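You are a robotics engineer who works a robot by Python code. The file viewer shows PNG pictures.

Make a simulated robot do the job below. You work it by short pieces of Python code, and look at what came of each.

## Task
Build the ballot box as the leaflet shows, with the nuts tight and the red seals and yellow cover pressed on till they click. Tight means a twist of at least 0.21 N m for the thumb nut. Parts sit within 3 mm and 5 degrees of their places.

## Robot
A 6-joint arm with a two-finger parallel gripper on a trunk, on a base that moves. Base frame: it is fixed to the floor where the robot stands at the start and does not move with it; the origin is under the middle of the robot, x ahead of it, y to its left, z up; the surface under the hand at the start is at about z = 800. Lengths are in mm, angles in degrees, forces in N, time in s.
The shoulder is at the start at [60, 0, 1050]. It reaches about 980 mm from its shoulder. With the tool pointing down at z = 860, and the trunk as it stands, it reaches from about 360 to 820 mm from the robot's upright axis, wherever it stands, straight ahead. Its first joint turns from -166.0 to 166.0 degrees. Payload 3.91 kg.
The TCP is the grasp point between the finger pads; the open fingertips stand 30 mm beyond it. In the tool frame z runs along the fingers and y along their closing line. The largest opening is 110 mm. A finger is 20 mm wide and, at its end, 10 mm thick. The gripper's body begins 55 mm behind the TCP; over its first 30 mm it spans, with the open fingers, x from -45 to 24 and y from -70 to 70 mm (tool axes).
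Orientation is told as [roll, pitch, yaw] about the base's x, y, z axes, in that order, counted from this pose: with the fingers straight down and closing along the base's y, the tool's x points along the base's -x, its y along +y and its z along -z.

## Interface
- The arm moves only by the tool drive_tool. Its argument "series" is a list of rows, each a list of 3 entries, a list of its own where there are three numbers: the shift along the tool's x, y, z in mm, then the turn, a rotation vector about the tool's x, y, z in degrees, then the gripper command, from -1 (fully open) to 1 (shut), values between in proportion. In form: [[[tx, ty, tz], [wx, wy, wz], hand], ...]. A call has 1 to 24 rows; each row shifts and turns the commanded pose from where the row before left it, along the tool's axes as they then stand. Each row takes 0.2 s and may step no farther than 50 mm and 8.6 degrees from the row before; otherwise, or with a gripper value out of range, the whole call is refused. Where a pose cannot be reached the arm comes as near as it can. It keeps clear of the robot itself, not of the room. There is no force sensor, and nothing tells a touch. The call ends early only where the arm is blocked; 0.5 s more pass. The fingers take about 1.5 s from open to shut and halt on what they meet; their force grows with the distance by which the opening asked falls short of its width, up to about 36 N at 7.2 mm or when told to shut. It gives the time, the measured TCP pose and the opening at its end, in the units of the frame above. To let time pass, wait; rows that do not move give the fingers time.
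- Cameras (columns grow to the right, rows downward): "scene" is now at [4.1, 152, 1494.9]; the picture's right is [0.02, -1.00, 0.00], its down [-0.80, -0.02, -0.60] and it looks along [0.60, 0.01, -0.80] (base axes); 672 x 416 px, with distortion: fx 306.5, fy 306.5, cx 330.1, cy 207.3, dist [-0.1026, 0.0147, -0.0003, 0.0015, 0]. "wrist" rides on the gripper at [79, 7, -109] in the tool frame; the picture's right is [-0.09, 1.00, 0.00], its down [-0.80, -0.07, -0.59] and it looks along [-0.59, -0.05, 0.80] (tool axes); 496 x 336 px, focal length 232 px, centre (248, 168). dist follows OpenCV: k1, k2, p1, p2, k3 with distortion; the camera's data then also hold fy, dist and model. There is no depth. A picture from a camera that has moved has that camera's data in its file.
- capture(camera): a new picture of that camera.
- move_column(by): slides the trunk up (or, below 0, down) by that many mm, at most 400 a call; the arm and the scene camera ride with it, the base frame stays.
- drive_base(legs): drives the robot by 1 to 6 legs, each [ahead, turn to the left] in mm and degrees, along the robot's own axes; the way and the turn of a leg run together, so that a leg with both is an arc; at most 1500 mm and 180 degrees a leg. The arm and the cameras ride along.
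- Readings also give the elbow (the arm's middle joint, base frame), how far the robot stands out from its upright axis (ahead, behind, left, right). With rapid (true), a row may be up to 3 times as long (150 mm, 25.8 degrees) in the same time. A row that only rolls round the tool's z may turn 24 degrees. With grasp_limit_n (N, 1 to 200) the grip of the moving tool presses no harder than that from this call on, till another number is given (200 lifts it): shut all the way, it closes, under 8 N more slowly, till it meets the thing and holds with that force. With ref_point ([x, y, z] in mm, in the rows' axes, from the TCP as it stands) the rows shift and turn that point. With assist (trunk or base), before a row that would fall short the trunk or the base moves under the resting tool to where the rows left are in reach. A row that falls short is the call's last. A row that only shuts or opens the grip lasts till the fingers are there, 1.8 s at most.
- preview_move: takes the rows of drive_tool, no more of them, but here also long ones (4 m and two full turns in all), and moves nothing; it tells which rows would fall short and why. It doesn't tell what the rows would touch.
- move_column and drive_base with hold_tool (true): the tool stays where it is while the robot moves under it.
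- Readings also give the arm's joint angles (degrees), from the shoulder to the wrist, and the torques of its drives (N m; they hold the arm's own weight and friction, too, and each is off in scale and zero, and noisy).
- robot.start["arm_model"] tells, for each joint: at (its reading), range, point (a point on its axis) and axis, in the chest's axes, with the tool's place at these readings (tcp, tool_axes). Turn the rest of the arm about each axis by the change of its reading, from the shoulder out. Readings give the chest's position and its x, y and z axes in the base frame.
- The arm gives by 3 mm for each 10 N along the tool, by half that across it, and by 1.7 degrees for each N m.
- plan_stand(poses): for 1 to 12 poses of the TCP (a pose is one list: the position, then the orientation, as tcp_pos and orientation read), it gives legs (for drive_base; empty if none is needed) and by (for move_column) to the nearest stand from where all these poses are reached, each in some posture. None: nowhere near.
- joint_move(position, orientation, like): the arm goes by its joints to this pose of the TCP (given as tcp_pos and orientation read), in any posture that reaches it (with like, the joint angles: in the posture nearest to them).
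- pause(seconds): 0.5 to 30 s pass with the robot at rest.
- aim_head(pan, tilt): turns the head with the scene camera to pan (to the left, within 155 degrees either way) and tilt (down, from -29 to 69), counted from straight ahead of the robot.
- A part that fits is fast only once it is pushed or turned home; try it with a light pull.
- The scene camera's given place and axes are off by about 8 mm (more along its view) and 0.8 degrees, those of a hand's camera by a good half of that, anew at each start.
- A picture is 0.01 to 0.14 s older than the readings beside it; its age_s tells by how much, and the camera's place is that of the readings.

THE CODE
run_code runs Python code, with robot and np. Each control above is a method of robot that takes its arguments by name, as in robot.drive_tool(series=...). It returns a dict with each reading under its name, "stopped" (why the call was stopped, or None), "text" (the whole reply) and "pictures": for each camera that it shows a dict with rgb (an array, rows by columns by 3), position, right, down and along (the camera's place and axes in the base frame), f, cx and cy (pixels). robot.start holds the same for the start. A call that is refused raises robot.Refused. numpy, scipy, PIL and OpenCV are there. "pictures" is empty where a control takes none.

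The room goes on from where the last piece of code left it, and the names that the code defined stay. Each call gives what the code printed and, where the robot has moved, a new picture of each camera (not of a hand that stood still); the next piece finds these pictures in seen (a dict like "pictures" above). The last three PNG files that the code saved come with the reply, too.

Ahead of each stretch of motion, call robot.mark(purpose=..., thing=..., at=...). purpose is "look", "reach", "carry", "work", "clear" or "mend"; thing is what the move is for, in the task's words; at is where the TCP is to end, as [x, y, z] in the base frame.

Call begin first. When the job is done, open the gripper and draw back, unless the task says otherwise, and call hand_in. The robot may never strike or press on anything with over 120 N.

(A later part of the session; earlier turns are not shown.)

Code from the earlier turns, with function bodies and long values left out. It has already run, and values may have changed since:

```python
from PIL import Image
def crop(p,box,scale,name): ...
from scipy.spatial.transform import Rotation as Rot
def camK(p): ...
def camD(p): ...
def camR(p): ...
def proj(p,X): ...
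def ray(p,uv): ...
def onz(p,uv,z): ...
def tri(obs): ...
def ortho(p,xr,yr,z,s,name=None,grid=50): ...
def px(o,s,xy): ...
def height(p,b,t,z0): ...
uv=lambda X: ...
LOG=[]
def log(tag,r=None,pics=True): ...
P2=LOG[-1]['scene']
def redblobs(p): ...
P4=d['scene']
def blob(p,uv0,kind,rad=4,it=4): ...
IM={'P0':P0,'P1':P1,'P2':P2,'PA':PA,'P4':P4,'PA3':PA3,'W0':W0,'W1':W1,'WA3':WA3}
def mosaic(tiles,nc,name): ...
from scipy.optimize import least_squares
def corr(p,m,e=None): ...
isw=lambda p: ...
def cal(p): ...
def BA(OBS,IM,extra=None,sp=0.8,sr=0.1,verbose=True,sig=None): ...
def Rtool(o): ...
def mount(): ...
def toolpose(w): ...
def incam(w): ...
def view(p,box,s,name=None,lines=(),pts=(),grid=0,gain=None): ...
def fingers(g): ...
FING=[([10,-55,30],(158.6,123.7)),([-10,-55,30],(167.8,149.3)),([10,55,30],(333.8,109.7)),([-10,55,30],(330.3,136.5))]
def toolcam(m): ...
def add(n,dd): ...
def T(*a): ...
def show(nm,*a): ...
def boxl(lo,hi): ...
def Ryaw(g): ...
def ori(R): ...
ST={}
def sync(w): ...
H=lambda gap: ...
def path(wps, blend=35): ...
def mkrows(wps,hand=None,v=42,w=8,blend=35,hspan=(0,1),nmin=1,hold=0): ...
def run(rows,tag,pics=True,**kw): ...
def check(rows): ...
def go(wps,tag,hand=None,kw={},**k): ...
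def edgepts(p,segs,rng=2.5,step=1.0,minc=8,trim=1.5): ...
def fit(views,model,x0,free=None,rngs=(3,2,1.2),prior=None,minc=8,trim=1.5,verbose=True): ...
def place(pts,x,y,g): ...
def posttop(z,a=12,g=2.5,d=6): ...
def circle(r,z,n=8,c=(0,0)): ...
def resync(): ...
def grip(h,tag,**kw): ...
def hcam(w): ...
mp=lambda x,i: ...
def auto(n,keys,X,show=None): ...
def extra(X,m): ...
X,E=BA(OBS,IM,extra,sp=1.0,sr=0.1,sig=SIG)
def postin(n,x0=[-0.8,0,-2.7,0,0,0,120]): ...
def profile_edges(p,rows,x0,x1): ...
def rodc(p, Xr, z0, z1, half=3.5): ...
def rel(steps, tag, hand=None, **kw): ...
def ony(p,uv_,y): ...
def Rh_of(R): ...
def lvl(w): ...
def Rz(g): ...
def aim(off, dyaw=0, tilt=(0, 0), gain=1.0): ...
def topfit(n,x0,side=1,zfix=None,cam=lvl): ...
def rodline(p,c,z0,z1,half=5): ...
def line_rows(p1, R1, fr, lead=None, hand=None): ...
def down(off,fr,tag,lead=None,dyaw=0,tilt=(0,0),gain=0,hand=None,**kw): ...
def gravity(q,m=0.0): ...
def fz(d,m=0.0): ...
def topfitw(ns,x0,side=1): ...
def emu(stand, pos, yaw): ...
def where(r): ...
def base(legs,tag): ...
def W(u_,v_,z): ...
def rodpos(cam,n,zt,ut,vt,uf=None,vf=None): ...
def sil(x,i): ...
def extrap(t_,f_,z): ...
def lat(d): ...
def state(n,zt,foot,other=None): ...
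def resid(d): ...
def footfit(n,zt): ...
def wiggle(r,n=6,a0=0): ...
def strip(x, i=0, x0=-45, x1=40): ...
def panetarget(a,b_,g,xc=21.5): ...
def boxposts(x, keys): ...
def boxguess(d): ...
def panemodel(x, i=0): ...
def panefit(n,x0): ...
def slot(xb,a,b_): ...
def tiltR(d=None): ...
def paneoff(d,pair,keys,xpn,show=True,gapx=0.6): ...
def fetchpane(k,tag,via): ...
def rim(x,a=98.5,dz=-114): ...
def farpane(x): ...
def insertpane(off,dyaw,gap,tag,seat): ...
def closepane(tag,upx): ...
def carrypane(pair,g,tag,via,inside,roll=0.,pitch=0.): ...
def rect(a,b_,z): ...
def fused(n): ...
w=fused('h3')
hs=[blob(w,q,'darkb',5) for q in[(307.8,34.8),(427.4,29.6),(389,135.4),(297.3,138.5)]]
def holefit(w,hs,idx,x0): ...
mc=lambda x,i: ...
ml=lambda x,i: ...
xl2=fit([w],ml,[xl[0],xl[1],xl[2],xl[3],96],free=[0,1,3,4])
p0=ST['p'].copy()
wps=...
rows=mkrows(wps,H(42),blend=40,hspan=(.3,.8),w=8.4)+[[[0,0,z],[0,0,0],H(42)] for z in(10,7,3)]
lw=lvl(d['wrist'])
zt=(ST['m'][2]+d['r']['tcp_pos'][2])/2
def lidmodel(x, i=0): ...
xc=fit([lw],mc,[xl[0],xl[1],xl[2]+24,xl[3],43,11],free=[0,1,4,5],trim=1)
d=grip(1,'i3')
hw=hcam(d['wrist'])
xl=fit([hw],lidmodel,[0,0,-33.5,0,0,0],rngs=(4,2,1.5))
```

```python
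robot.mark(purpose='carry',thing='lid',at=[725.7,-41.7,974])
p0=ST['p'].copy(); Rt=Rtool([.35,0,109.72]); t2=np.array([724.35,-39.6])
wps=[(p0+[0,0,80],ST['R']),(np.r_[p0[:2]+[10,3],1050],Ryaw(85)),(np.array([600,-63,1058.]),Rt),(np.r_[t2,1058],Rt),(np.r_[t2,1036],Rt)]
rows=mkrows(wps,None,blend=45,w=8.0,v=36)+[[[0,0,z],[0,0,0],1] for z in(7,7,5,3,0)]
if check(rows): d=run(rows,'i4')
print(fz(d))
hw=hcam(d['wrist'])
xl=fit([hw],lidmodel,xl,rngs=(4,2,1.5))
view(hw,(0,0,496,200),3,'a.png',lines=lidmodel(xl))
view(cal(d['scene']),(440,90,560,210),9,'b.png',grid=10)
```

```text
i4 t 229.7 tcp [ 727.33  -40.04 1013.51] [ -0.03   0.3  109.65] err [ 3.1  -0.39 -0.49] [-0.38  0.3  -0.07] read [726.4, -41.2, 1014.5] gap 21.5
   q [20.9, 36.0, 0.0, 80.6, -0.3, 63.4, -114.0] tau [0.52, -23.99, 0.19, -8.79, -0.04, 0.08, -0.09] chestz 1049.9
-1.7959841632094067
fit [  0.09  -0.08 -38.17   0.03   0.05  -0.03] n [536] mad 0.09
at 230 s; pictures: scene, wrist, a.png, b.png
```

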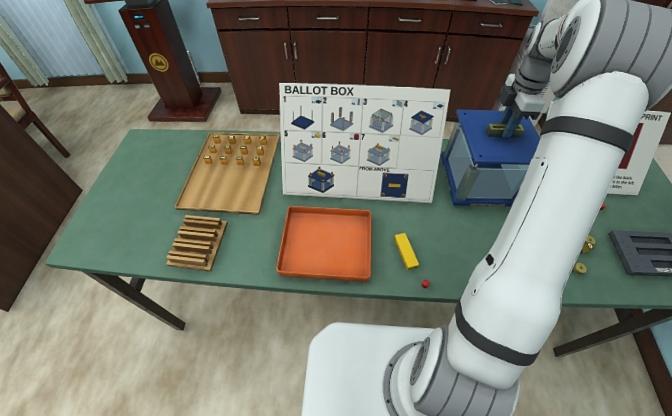

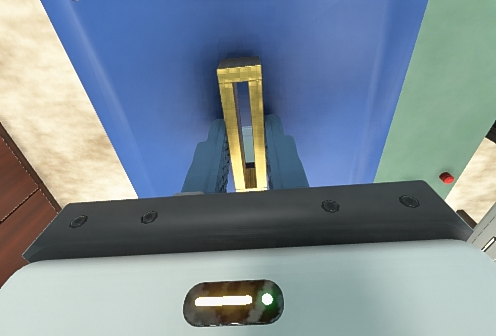

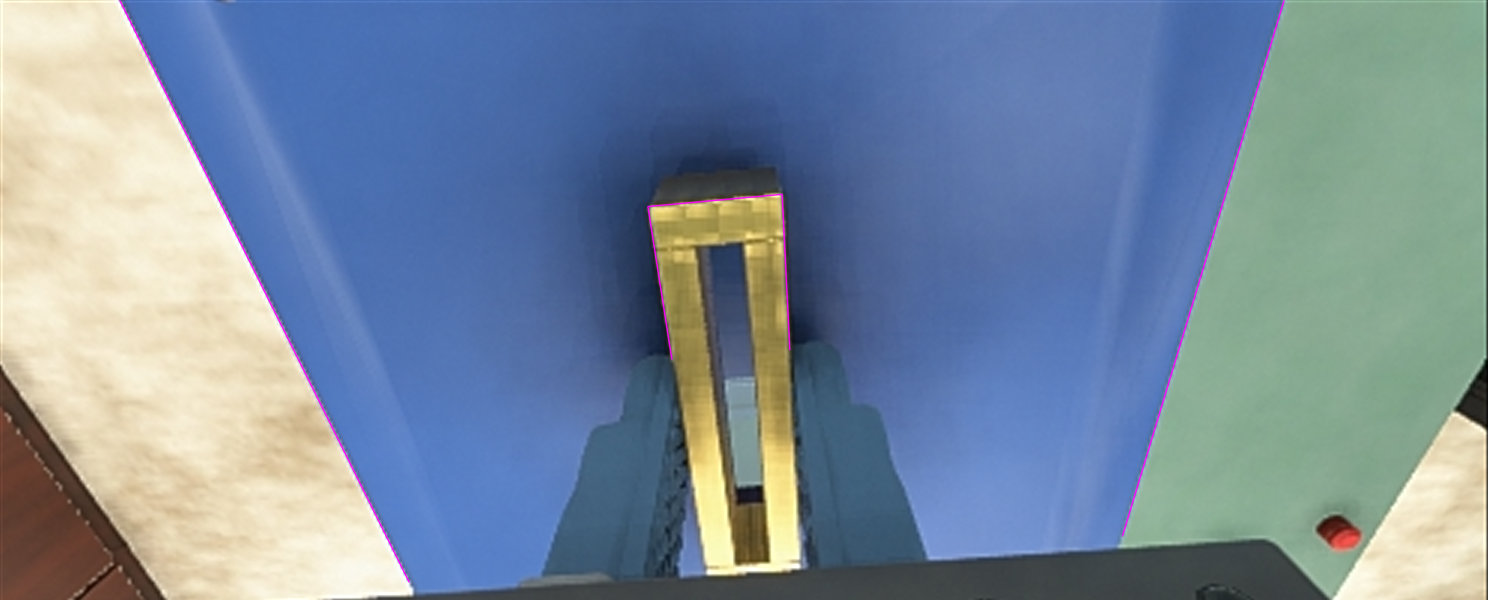

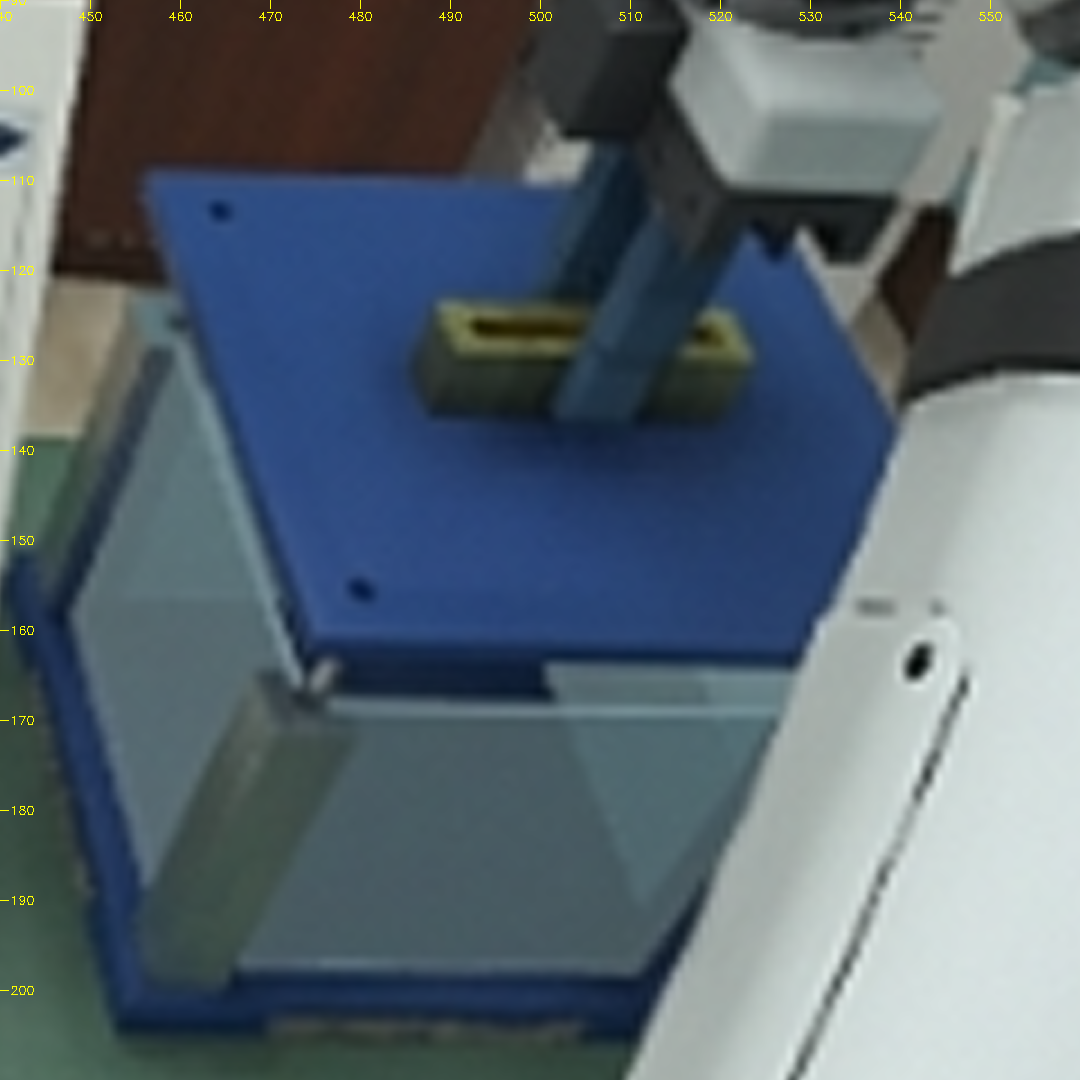

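```python
s=cal(IM['i4s']); zl=1014-38.2
for k,q in(('FL',(464.3,113.3)),('NL',(480.2,155.5))):
    h_=blob(s,q,'darkb',3); P_=onz(s,h_,zl)[0]
    o=rodc(cal(IM['i1s']),X['e'+k],945,964)[1]
    v=X['e'+k][:2]-s['position'][:2]; v/=np.linalg.norm(v); e=(X['e'+k]+o-P_)[:2]
    print(k,h_.round(2),'rod-hole',e.round(2),'along view',round(e@v,2),'across(left+)',round(e@[-v[1],v[0]],2),o)
t=[view(cal(IM[n]),(450,100,500,175),12,grid=5,pts=[X['eFL'],X['eNL']]) for n in('i1s','i4s')]; mosaic(t,2,'a.png')
```

```text
FL [464.43 113.45] rod-hole [-0.19 -0.39] along view -0.15 across(left+) -0.41 [-0.03  0.46  0.11]
NL [480.12 155.59] rod-hole [ 0.   -0.83] along view 0.19 across(left+) -0.81 [0.01 0.26 0.08]
at 230 s; pictures: a.png
```

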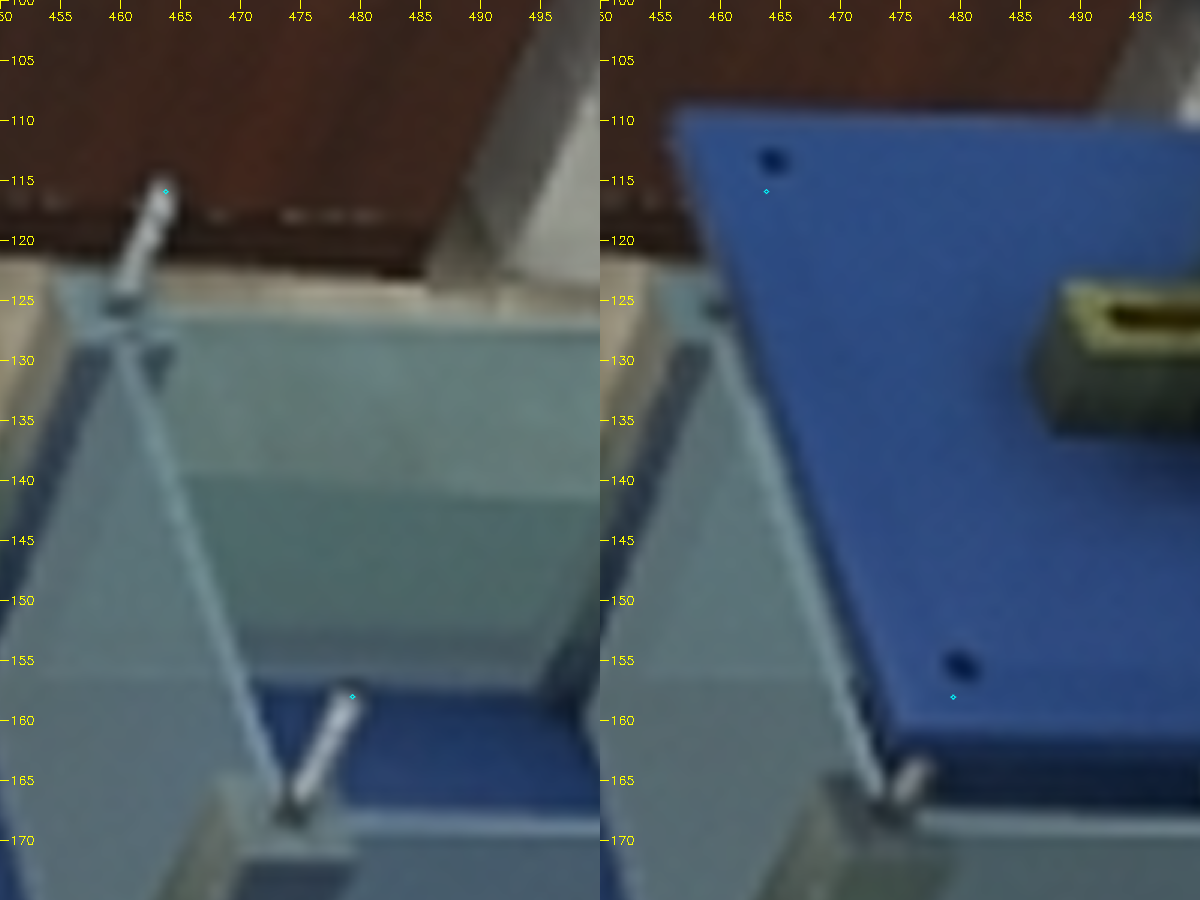

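```python
d=down([-0.35,0.1,-5],[1,1.5,1.5,1],'i5',lead=.2); print('Fz',fz(d),lat(d))
if not d['r']['stopped'] and fz(d)<0.5:
    d=down([0,0,-26],[3,5,6,5,3,2,2],'i6'); print('Fz',fz(d),lat(d))
hw=hcam(d['wrist'])
xl=fit([hw],lidmodel,xl,rngs=(4,2,1.5))
view(cal(d['scene']),(440,90,560,210),9,'b.png',grid=10)
```

```text
i5 t 230.8 tcp [ 726.53  -41.94 1007.85] [  0.07   0.33 109.6 ] err [ 2.28 -1.94 -1.15] [-0.28  0.33 -0.12] read [727.0, -41.1, 1008.4] gap 21.5
   q [20.9, 36.3, 0.0, 81.0, -0.3, 62.7, -114.1] tau [0.15, -24.44, 0.08, -8.72, -0.12, -0.07, -0.06] chestz 1049.9
Fz -2.529696752276757 (np.float64(0.3), -0.2)
i6 t 232.8 tcp [725.9  -41.63 982.36] [  0.08   0.4  109.5 ] err [ 1.65 -1.62 -0.64] [-0.27  0.4  -0.22] read [725.5, -41.2, 983.6] gap 21.5
   q [21.0, 37.8, 0.0, 82.6, -0.3, 59.6, -114.1] tau [0.39, -25.24, 0.21, -8.0, -0.18, -0.07, -0.03] chestz 1049.8
Fz -3.621794156704292 (np.float64(0.7), -0.2)
fit [  0.09  -0.07 -38.17   0.03   0.04  -0.  ] n [536] mad 0.09
at 233 s; pictures: scene, wrist, b.png
```

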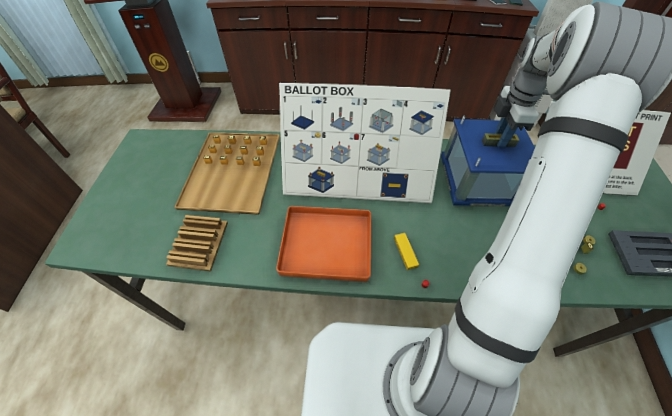

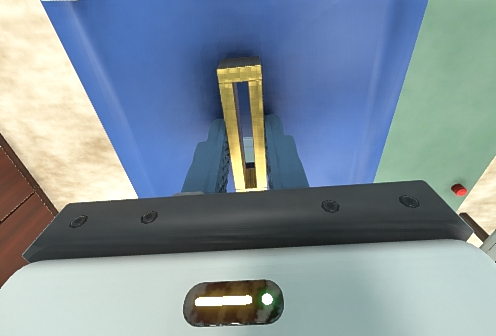

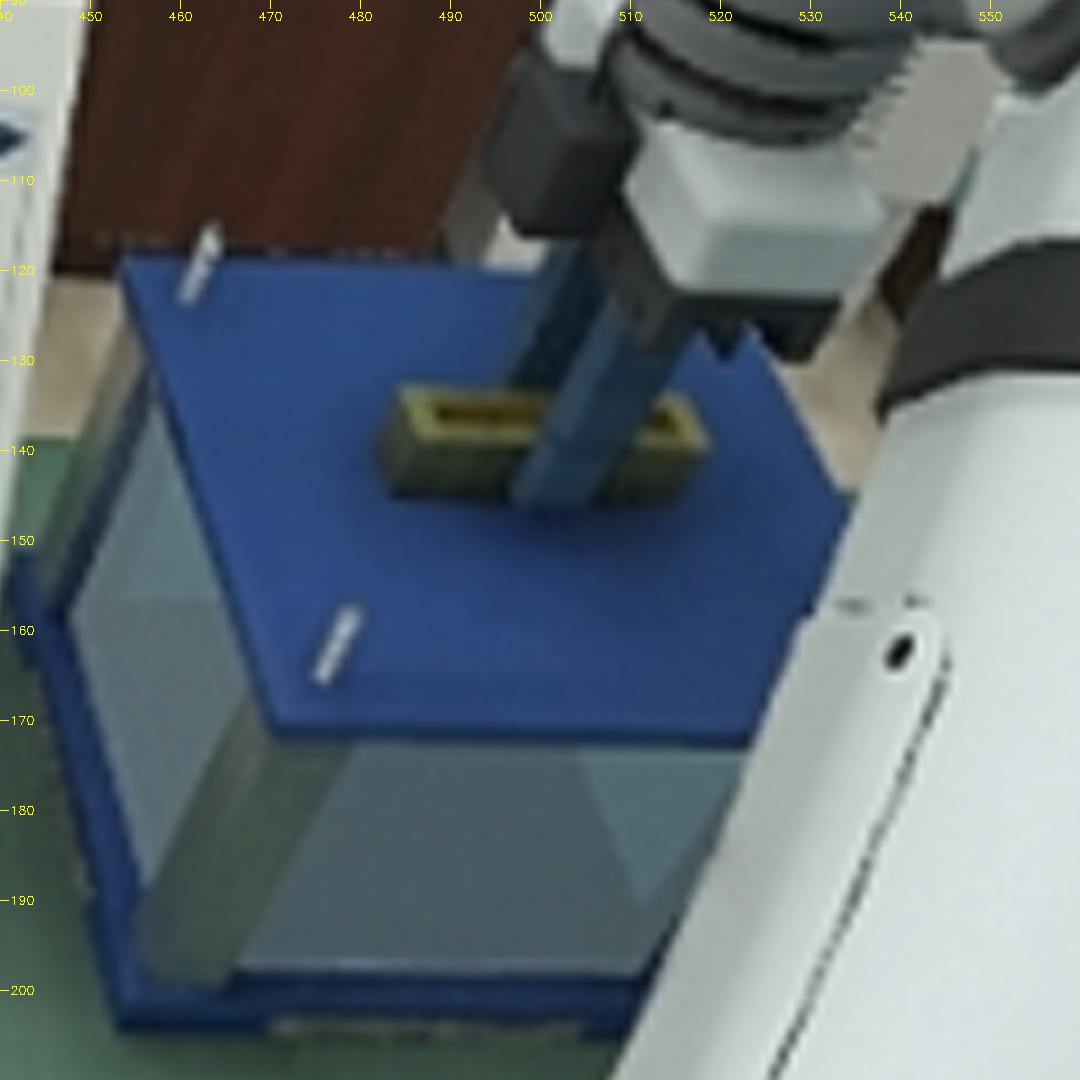

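```python
d=down([0,0,-8],[2,2,2,1.2,.8],'i7'); print('Fz',fz(d),lat(d))
hw=hcam(d['wrist'])
xl=fit([hw],lidmodel,xl,rngs=(4,2,1.5))
view(cal(d['scene']),(440,90,560,210),9,'b.png',grid=10)
```

```text
i7 t 233.8 tcp [725.46 -41.09 980.36] [ -0.01   0.11 109.58] err [ 1.21 -1.08  5.37] [-0.36  0.11 -0.14] read [726.2, -42.1, 979.8] gap 21.5
   q [21.0, 38.1, 0.0, 82.7, 0.0, 59.2, -114.3] tau [-1.54, -20.24, -0.15, -5.41, 0.15, 0.1, -0.05] chestz 1050.0
Fz 5.312181511505757 (np.float64(-2.7), 0.3)
fit [  0.08  -0.06 -38.18   0.04   0.05  -0.01] n [536] mad 0.09
at 234 s; pictures: scene, wrist, b.png
```

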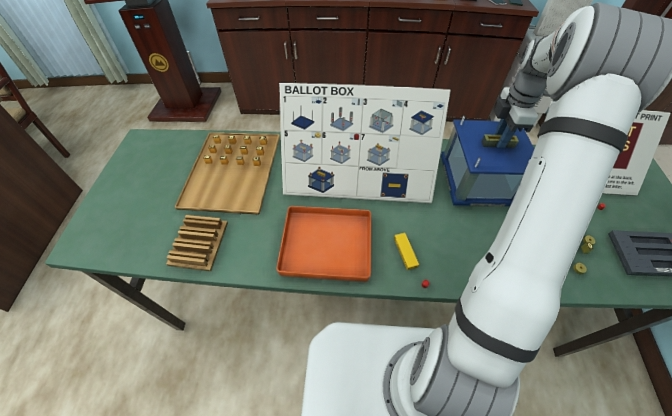

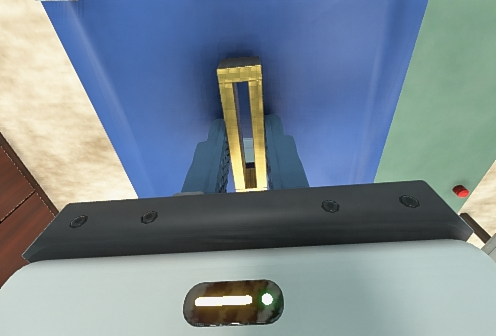

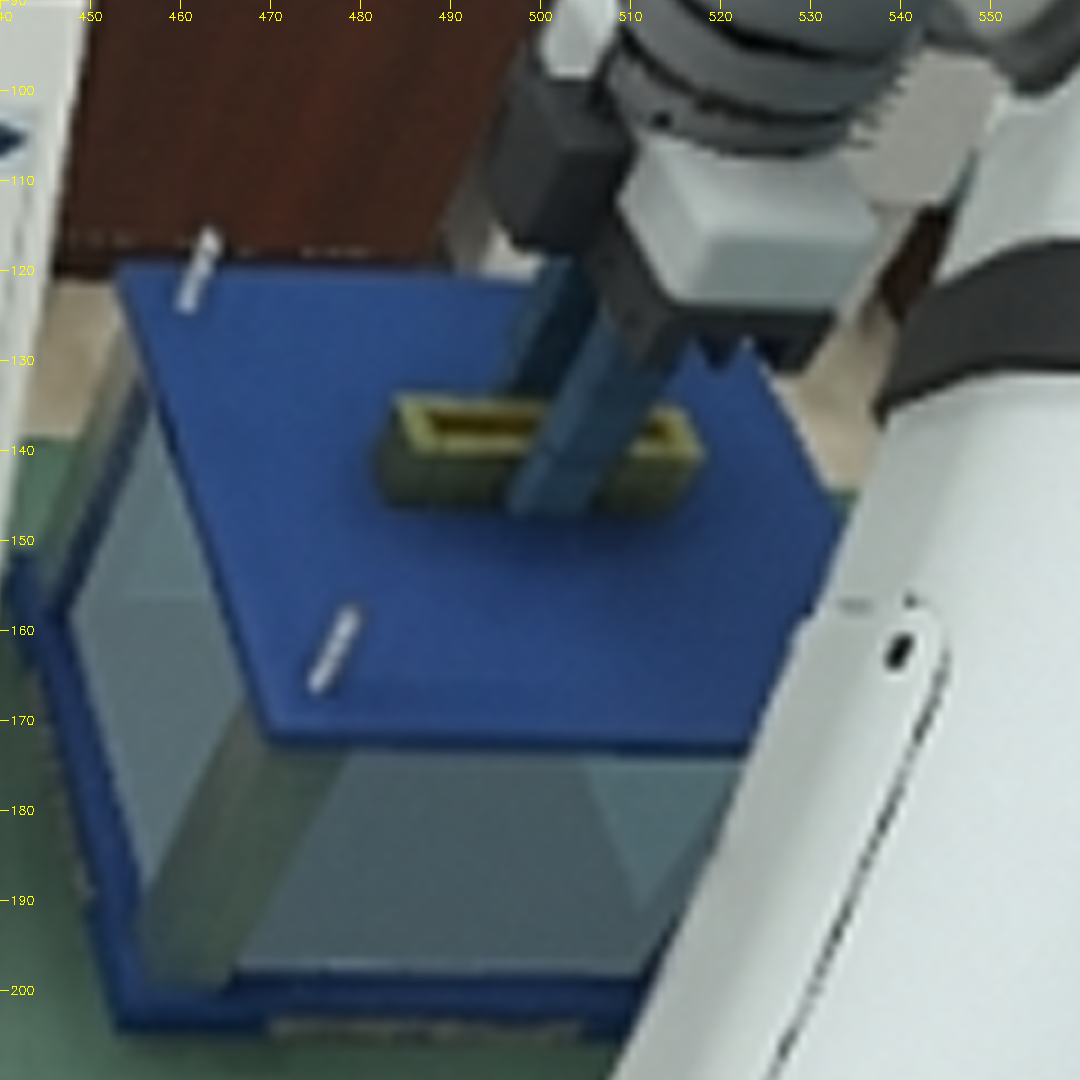

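```python
print('desk',[uv(x) for x in onz(cal(P4),[(332,66.5),(352,66)],0)],[uv(x) for x in onz(cal(IM['B0s']),[(362,103.5),(400,101)],0)],[uv(x) for x in onz(cal(IM['B2s']),[(8,311),(0,300)],0)], [uv(x) for x in onz(cal(P2),[(56.5,120),(68,110)],0)])
print('left desk',[uv(x) for x in onz(cal(P4),[(185,78),(120,85)],0)])
print('far things',[uv(x) for x in onz(cal(P4),[(463,36),(530,78),(570,115)],0)],[uv(x) for x in onz(cal(IM['B2s']),[(69,157),(22,137)],0)])
crop(P4,(290,0,672,130),4,'a.png')
crop(IM['B2s'],(0,0,260,330),3.5,'b.png')
w=fused('b8'); ortho(w,(470,760),(-400,-160),810,4,'c.png',20)
```

```text
desk [(299, 1966), (459, 1958)] [(390, 1972), (701, 1958)] [(303, 1964), (353, 2063)] [(306, 1967), (404, 1956)]
left desk [(-895, 1971), (-1465, 1977)]
far things [(1507, 2356), (1872, 1738), (2001, 1308)] [(1461, 2289), (1685, 2956)]
at 234 s; pictures: a.png, b.png, c.png
```

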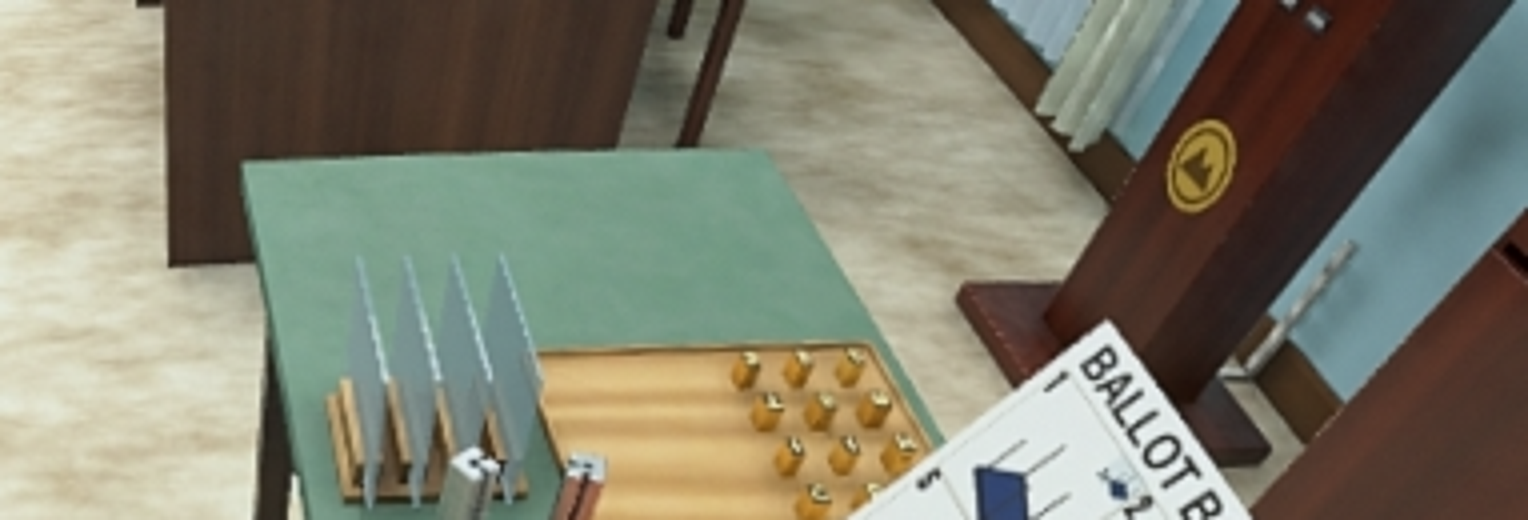

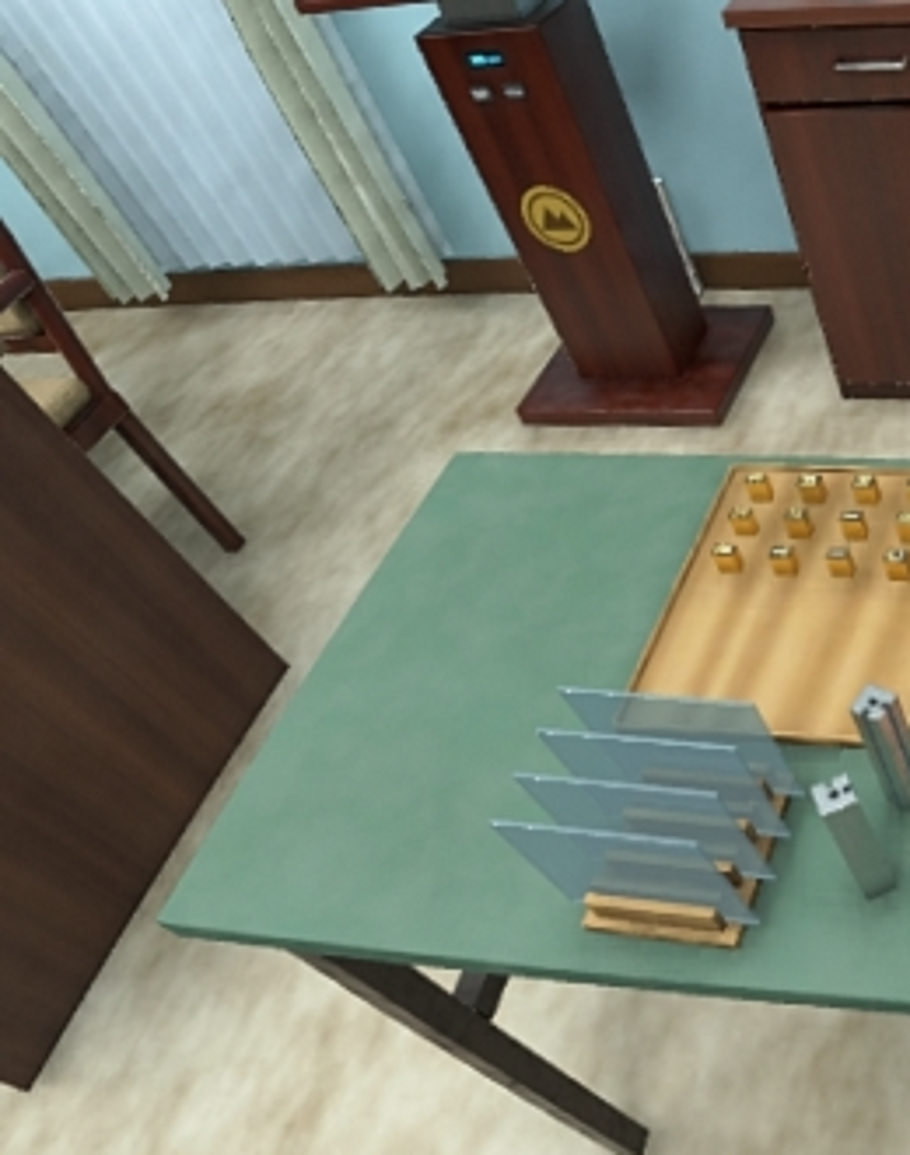

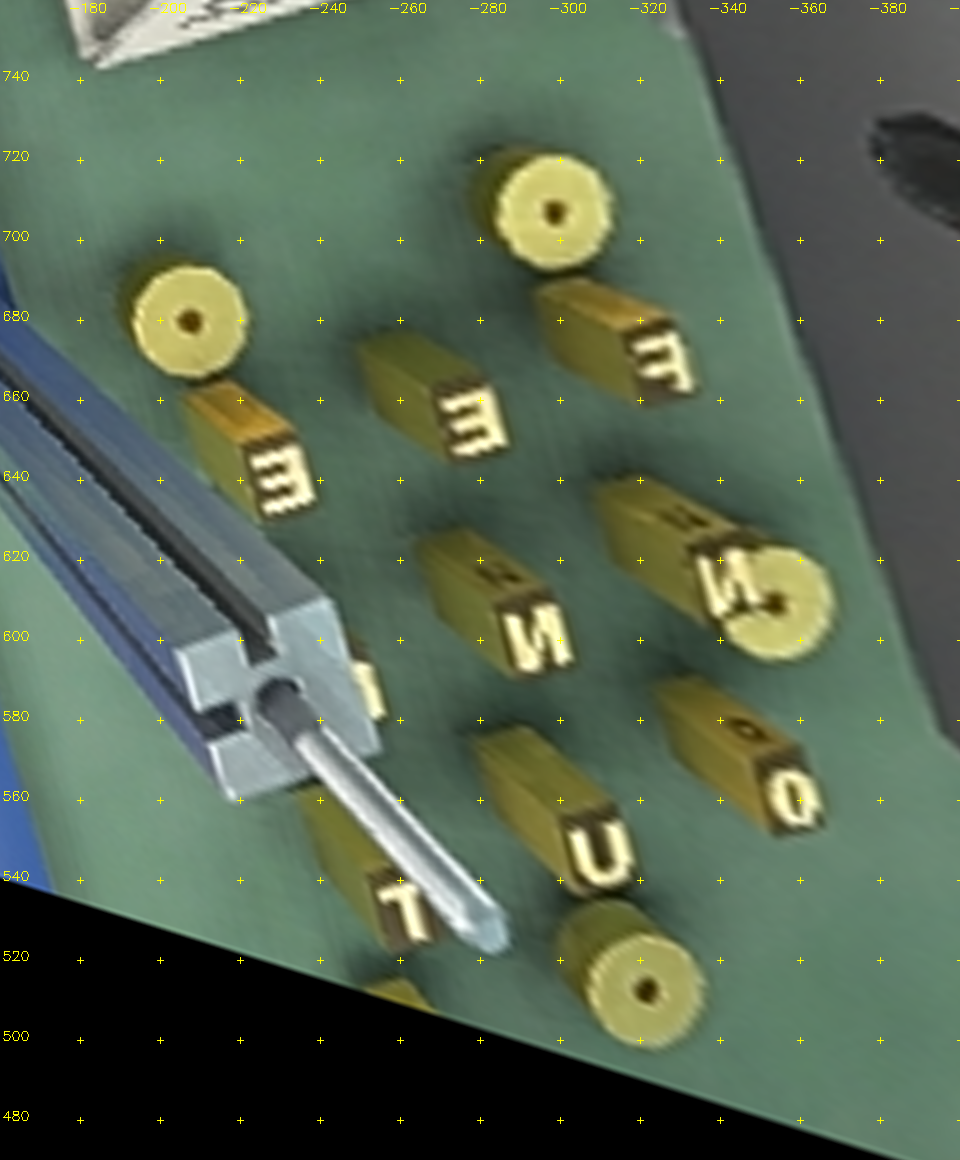

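```python
import inspect
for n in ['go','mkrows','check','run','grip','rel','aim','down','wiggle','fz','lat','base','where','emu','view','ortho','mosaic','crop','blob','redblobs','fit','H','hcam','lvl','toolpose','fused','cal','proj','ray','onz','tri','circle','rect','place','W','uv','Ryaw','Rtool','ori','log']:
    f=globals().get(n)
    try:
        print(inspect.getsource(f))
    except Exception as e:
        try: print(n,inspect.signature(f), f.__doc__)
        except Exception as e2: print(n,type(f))
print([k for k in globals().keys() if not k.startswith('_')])
print(list(IM.keys()))
```

```text
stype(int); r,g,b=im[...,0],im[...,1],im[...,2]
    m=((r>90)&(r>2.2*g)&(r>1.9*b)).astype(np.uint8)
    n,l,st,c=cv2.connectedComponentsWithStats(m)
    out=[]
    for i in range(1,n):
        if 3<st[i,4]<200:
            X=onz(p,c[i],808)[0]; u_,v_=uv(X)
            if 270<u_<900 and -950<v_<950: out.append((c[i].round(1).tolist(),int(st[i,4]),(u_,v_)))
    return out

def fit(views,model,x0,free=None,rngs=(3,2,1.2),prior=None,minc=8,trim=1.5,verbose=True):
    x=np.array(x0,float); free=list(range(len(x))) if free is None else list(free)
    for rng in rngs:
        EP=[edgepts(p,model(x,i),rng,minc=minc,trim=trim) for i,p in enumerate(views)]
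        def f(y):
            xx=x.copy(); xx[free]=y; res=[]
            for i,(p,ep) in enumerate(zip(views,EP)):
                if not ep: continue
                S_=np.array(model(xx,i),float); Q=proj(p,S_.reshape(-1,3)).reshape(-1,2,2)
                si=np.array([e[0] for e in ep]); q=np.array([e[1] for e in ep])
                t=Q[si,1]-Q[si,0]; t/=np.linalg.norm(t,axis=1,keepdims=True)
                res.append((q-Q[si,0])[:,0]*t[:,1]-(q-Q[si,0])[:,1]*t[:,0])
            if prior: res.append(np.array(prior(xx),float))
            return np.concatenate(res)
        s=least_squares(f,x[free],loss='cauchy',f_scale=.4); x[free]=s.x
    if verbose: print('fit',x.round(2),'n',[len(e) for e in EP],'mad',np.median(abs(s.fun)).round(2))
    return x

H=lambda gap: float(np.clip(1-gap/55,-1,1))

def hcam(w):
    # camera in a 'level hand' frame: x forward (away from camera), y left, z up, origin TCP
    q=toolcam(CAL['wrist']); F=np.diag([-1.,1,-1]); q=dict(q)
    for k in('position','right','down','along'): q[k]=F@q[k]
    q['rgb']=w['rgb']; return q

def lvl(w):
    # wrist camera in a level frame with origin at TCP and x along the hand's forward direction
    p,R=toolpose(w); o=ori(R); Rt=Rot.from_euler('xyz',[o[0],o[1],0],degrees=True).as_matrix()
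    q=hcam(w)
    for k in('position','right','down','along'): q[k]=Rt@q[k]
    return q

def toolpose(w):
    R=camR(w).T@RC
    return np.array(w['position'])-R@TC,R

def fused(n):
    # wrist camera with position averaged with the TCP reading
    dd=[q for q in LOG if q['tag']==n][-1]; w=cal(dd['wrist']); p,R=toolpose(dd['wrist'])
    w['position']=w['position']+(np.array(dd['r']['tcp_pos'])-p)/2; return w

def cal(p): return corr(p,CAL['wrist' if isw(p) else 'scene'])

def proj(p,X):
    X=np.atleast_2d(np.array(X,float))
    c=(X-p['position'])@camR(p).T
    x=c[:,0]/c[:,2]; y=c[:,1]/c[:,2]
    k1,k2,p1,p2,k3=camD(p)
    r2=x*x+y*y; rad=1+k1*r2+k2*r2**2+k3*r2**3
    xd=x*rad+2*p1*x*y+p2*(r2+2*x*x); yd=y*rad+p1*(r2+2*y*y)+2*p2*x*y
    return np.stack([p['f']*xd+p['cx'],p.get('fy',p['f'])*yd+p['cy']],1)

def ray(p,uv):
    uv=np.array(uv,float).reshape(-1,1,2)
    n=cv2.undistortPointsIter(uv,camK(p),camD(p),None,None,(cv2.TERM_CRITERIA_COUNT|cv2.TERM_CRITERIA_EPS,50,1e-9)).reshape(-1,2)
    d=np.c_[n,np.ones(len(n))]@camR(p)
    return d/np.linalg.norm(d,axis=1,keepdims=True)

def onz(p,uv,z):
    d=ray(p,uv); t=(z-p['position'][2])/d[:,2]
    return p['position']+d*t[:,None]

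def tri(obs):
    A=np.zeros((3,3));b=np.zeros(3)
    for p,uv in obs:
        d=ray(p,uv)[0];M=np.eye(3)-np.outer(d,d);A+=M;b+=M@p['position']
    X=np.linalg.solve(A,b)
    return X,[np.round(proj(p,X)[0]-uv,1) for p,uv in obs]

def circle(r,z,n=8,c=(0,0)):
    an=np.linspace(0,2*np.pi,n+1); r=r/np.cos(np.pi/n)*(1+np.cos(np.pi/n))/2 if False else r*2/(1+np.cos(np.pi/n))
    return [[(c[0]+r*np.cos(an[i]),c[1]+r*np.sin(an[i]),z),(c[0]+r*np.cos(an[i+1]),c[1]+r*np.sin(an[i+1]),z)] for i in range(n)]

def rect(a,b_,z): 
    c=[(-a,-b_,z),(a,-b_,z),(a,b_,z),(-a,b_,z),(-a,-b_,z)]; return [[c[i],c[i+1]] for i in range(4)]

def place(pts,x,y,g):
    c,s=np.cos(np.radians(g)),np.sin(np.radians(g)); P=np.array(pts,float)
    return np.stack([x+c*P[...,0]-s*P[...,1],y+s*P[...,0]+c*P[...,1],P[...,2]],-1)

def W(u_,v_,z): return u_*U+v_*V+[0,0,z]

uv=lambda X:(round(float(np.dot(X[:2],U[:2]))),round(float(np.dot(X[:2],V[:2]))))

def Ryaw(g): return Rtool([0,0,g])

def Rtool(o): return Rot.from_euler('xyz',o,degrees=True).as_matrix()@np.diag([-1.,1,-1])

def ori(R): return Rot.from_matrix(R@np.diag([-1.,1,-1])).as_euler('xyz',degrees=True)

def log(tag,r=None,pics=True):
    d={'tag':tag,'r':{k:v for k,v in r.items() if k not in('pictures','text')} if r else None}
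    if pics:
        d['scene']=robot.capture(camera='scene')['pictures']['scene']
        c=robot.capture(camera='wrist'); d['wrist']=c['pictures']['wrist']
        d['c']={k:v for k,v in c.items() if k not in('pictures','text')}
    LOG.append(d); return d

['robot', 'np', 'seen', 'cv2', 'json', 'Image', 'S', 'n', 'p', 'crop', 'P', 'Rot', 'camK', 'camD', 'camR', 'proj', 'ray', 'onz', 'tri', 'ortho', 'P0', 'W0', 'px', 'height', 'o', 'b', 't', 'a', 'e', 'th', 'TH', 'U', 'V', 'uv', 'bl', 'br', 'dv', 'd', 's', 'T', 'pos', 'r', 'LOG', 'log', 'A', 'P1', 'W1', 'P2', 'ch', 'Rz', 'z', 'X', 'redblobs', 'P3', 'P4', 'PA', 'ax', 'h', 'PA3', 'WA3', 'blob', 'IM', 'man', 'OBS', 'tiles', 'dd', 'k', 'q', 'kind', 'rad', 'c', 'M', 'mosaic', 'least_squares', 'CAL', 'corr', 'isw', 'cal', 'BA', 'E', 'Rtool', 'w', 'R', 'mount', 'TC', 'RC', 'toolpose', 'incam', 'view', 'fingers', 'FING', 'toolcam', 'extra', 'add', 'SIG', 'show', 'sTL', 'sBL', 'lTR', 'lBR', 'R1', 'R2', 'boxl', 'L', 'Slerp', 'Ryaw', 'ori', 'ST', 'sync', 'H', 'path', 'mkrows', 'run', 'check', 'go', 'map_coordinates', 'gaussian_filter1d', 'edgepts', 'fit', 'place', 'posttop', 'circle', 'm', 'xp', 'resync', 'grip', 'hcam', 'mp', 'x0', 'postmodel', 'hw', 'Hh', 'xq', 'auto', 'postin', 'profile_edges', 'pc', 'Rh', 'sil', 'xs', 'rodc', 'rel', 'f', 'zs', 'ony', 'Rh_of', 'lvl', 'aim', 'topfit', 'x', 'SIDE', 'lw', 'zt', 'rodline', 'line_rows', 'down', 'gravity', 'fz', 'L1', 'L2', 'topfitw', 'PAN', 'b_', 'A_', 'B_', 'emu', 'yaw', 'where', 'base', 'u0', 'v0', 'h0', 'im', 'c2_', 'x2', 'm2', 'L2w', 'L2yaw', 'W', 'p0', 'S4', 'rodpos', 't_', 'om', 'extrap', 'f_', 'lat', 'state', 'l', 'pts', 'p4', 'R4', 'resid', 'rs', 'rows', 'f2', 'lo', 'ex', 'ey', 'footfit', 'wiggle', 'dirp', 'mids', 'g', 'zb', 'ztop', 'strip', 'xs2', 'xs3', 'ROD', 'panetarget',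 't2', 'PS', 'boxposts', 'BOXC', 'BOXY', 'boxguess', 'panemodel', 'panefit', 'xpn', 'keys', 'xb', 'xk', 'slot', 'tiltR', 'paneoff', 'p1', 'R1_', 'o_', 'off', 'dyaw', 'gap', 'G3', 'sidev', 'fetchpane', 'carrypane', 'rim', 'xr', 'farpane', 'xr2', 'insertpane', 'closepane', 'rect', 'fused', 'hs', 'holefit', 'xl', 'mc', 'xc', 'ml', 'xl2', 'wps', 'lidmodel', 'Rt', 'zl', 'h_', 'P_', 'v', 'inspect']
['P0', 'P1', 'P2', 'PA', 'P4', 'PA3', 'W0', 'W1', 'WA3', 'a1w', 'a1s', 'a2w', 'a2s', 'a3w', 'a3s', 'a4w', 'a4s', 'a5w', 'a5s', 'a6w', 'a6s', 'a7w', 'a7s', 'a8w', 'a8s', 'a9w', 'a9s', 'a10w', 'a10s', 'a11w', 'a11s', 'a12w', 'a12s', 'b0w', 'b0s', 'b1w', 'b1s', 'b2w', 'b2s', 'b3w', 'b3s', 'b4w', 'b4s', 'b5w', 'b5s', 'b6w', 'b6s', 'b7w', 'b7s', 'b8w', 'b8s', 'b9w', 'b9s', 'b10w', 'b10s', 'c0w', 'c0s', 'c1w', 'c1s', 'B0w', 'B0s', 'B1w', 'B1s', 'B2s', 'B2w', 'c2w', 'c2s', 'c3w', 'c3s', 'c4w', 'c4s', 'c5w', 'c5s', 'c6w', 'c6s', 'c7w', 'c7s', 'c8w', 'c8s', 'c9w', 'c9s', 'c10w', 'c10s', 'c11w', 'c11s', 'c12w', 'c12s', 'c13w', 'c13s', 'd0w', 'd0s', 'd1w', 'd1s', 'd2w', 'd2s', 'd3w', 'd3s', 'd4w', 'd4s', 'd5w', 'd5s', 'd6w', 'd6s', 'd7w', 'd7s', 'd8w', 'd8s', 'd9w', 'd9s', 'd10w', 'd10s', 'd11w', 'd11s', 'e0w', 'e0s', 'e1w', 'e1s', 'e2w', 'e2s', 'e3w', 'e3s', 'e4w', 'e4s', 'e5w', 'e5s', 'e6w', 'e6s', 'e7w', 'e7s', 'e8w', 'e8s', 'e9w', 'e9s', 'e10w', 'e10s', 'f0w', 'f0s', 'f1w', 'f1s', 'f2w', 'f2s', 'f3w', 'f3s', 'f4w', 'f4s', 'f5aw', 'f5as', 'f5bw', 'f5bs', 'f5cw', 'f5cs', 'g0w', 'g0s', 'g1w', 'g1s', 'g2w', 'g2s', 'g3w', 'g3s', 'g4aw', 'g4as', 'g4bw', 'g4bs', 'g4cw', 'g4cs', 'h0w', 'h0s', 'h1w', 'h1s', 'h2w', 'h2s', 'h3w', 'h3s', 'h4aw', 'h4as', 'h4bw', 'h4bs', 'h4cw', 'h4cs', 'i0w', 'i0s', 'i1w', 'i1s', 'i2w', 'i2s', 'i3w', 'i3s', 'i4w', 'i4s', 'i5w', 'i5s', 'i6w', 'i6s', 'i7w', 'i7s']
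at 234 s; pictures: none, as the robot has not moved
```

```python
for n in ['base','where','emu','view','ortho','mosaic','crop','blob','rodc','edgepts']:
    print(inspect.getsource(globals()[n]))
print(FING if np.size(FING)<60 else np.shape(FING))
```

```text
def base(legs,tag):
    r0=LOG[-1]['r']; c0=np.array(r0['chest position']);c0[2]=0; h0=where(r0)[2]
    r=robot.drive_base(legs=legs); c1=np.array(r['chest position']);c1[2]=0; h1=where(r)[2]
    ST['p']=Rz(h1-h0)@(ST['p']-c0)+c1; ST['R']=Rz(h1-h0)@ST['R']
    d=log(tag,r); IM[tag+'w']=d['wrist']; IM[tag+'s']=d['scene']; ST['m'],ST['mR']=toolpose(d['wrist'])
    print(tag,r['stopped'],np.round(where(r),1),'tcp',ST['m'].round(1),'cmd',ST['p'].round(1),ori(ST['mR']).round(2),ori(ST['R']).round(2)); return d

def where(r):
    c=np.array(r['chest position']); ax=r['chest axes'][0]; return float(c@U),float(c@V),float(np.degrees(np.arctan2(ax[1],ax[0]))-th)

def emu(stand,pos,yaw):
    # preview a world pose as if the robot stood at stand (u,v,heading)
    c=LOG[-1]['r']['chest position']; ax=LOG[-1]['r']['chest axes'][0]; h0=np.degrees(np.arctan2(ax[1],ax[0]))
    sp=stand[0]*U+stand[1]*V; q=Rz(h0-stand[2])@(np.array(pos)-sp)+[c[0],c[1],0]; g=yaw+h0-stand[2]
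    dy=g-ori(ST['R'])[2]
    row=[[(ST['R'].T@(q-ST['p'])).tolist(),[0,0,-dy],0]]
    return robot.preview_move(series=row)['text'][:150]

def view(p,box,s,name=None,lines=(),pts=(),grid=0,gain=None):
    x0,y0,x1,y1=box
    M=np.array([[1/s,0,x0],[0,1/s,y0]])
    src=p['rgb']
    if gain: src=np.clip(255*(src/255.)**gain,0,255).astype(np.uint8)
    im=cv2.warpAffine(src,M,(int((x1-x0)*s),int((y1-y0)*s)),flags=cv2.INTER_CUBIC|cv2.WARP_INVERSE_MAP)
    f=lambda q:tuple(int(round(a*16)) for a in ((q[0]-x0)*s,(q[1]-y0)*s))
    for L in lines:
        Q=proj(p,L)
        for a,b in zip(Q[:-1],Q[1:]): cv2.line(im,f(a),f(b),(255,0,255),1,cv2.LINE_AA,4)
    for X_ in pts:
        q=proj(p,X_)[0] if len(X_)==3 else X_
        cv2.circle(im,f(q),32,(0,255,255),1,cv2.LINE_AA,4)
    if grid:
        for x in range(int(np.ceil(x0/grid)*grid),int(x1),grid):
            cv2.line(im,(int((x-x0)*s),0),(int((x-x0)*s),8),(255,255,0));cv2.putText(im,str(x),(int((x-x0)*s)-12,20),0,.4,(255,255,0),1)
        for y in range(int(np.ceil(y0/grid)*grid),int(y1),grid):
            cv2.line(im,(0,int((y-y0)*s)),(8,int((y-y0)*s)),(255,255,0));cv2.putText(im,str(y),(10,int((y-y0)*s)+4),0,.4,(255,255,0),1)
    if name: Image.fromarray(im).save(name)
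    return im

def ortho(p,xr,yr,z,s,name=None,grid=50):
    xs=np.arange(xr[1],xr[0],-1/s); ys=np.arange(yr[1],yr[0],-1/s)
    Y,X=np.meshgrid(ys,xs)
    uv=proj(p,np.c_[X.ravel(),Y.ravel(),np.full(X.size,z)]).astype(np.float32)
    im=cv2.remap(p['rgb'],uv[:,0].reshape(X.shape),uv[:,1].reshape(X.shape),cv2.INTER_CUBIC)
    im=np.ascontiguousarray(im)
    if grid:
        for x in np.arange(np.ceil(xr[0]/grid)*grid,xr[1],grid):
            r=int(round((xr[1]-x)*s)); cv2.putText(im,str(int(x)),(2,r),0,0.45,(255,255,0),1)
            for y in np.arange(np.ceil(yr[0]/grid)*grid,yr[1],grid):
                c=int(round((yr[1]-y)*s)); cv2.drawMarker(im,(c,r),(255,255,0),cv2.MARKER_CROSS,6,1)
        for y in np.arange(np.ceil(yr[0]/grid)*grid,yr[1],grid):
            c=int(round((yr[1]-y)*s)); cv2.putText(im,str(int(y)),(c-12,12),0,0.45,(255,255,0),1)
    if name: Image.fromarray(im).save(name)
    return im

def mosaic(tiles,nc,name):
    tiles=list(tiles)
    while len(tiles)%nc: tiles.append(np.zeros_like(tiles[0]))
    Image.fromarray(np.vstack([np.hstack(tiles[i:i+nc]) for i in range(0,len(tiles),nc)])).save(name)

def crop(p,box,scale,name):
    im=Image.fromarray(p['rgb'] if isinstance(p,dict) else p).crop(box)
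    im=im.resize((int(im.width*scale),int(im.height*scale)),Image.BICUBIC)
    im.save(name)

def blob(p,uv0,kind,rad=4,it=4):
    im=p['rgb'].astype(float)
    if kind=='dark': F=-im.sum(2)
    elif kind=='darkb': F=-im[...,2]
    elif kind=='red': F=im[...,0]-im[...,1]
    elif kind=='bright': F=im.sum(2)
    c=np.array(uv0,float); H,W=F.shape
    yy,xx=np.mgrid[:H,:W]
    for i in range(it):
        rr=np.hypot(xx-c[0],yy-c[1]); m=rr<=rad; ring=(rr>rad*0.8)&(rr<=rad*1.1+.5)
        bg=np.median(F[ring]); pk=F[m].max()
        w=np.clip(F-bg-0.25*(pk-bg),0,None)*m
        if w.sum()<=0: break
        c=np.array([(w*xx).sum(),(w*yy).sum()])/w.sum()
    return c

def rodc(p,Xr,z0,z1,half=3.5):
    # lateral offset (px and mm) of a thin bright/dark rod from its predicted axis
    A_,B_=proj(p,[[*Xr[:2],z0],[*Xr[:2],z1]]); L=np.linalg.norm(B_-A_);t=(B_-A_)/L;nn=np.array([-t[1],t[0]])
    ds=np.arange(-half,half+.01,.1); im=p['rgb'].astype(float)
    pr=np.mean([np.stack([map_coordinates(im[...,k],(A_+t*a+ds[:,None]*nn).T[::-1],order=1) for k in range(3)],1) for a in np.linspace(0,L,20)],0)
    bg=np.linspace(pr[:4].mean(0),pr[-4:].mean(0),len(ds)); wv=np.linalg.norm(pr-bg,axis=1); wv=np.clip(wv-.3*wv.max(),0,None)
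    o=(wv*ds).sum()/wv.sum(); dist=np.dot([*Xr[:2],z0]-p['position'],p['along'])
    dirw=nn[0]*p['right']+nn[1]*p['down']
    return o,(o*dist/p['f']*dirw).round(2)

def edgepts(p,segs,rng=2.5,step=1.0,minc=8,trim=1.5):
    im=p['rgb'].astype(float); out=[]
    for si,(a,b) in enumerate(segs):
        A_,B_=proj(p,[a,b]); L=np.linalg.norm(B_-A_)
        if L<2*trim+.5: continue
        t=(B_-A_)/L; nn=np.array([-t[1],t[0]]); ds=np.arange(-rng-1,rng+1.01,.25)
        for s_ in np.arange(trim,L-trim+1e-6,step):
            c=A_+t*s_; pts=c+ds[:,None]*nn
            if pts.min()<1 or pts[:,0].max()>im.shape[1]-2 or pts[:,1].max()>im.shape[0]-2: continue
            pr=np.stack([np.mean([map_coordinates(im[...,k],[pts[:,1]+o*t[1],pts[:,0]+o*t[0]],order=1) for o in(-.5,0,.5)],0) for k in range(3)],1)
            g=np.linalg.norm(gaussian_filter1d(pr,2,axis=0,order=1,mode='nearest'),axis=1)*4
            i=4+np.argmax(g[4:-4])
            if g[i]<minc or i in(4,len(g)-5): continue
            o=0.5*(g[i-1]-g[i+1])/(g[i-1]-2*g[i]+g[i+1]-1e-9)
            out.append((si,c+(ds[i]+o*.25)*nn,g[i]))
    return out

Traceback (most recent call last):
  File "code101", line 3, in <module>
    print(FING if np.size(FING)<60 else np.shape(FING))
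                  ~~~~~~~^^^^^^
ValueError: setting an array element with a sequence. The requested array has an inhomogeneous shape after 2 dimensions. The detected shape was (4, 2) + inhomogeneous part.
at 234 s; pictures: none, as the robot has not moved
```

```python
print(FING)
s=IM['i7s']; Image.fromarray(s['rgb']).resize((1344,832),Image.BICUBIC).save('s.png')
Image.fromarray(IM['i7w']['rgb']).resize((992,672),Image.BICUBIC).save('w.png')
print(LOG[-1]['r'])
# leaflet rectified from the best earlier picture
for k in ['P1','P2','PA','P4','PA3','B2s']:
    print(k,np.round(IM[k]['position']),np.round(IM[k]['along'],2))
print(X.keys() if isinstance(X,dict) else X)
```

```text
[([10, -55, 30], (158.6, 123.7)), ([-10, -55, 30], (167.8, 149.3)), ([10, 55, 30], (333.8, 109.7)), ([-10, 55, 30], (330.3, 136.5))]
{'stopped': None, 't': 233.8, 'tcp_pos': [726.2, -42.1, 979.8], 'orientation': [-0.1, -0.1, 109.6], 'finger_gap': 21.5, 'joint angles': [21.0, 38.1, 0.0, 82.7, 0.0, 59.2, -114.3], 'joint torques': [-1.54, -20.24, -0.15, -5.41, 0.15, 0.1, -0.05], 'elbow': [390.7, -14.5, 1342.2], "joints allow a turn about the tool's z of": [280.0, -50.0], 'trunk travel left (down, up)': [-475.0, 135.0], 'robot x, y, heading': [54.1, -5.3, 16.3], 'stands out': [690.0, 260.0, 263.0, 323.0], 'chest position': [57.0, -7.8, 1050.0], 'chest axes': [[0.9596, 0.2815, 0.0002], [-0.2815, 0.9596, 0.0001], [-0.0001, -0.0001, 1.0]], 'head pan, tilt': [5.1, 55.1]}
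P1 [ 294. -307. 1495.] [ 0.39 -0.46 -0.8 ]
P2 [ 282. -200. 1475.] [ 0.24  0.27 -0.93]
PA [ 281. -305. 1492.] [ 0.31 -0.48 -0.82]
P4 [ 222. -170. 1486.] [-0.11  0.49 -0.87]
PA3 [ 115. -172. 1492.] [ 0.57  0.06 -0.82]
B2s [  14.  142. 1492.] [ 0.53  0.21 -0.82]
dict_keys(['R2', 'c1', 'c2', 'c3', 'eFL', 'eFR', 'eNL', 'eNR', 'fFR', 'fNL', 'fNR', 'hFL', 'hFR', 'hNL', 'hNR', 'n1', 'n2', 'n3', 'n4', 's1', 's2', 's3', 'signBL', 'signBR', 'tFL', 'tFR', 'tNL', 'tNR'])
at 234 s; pictures: s.png, w.png
```

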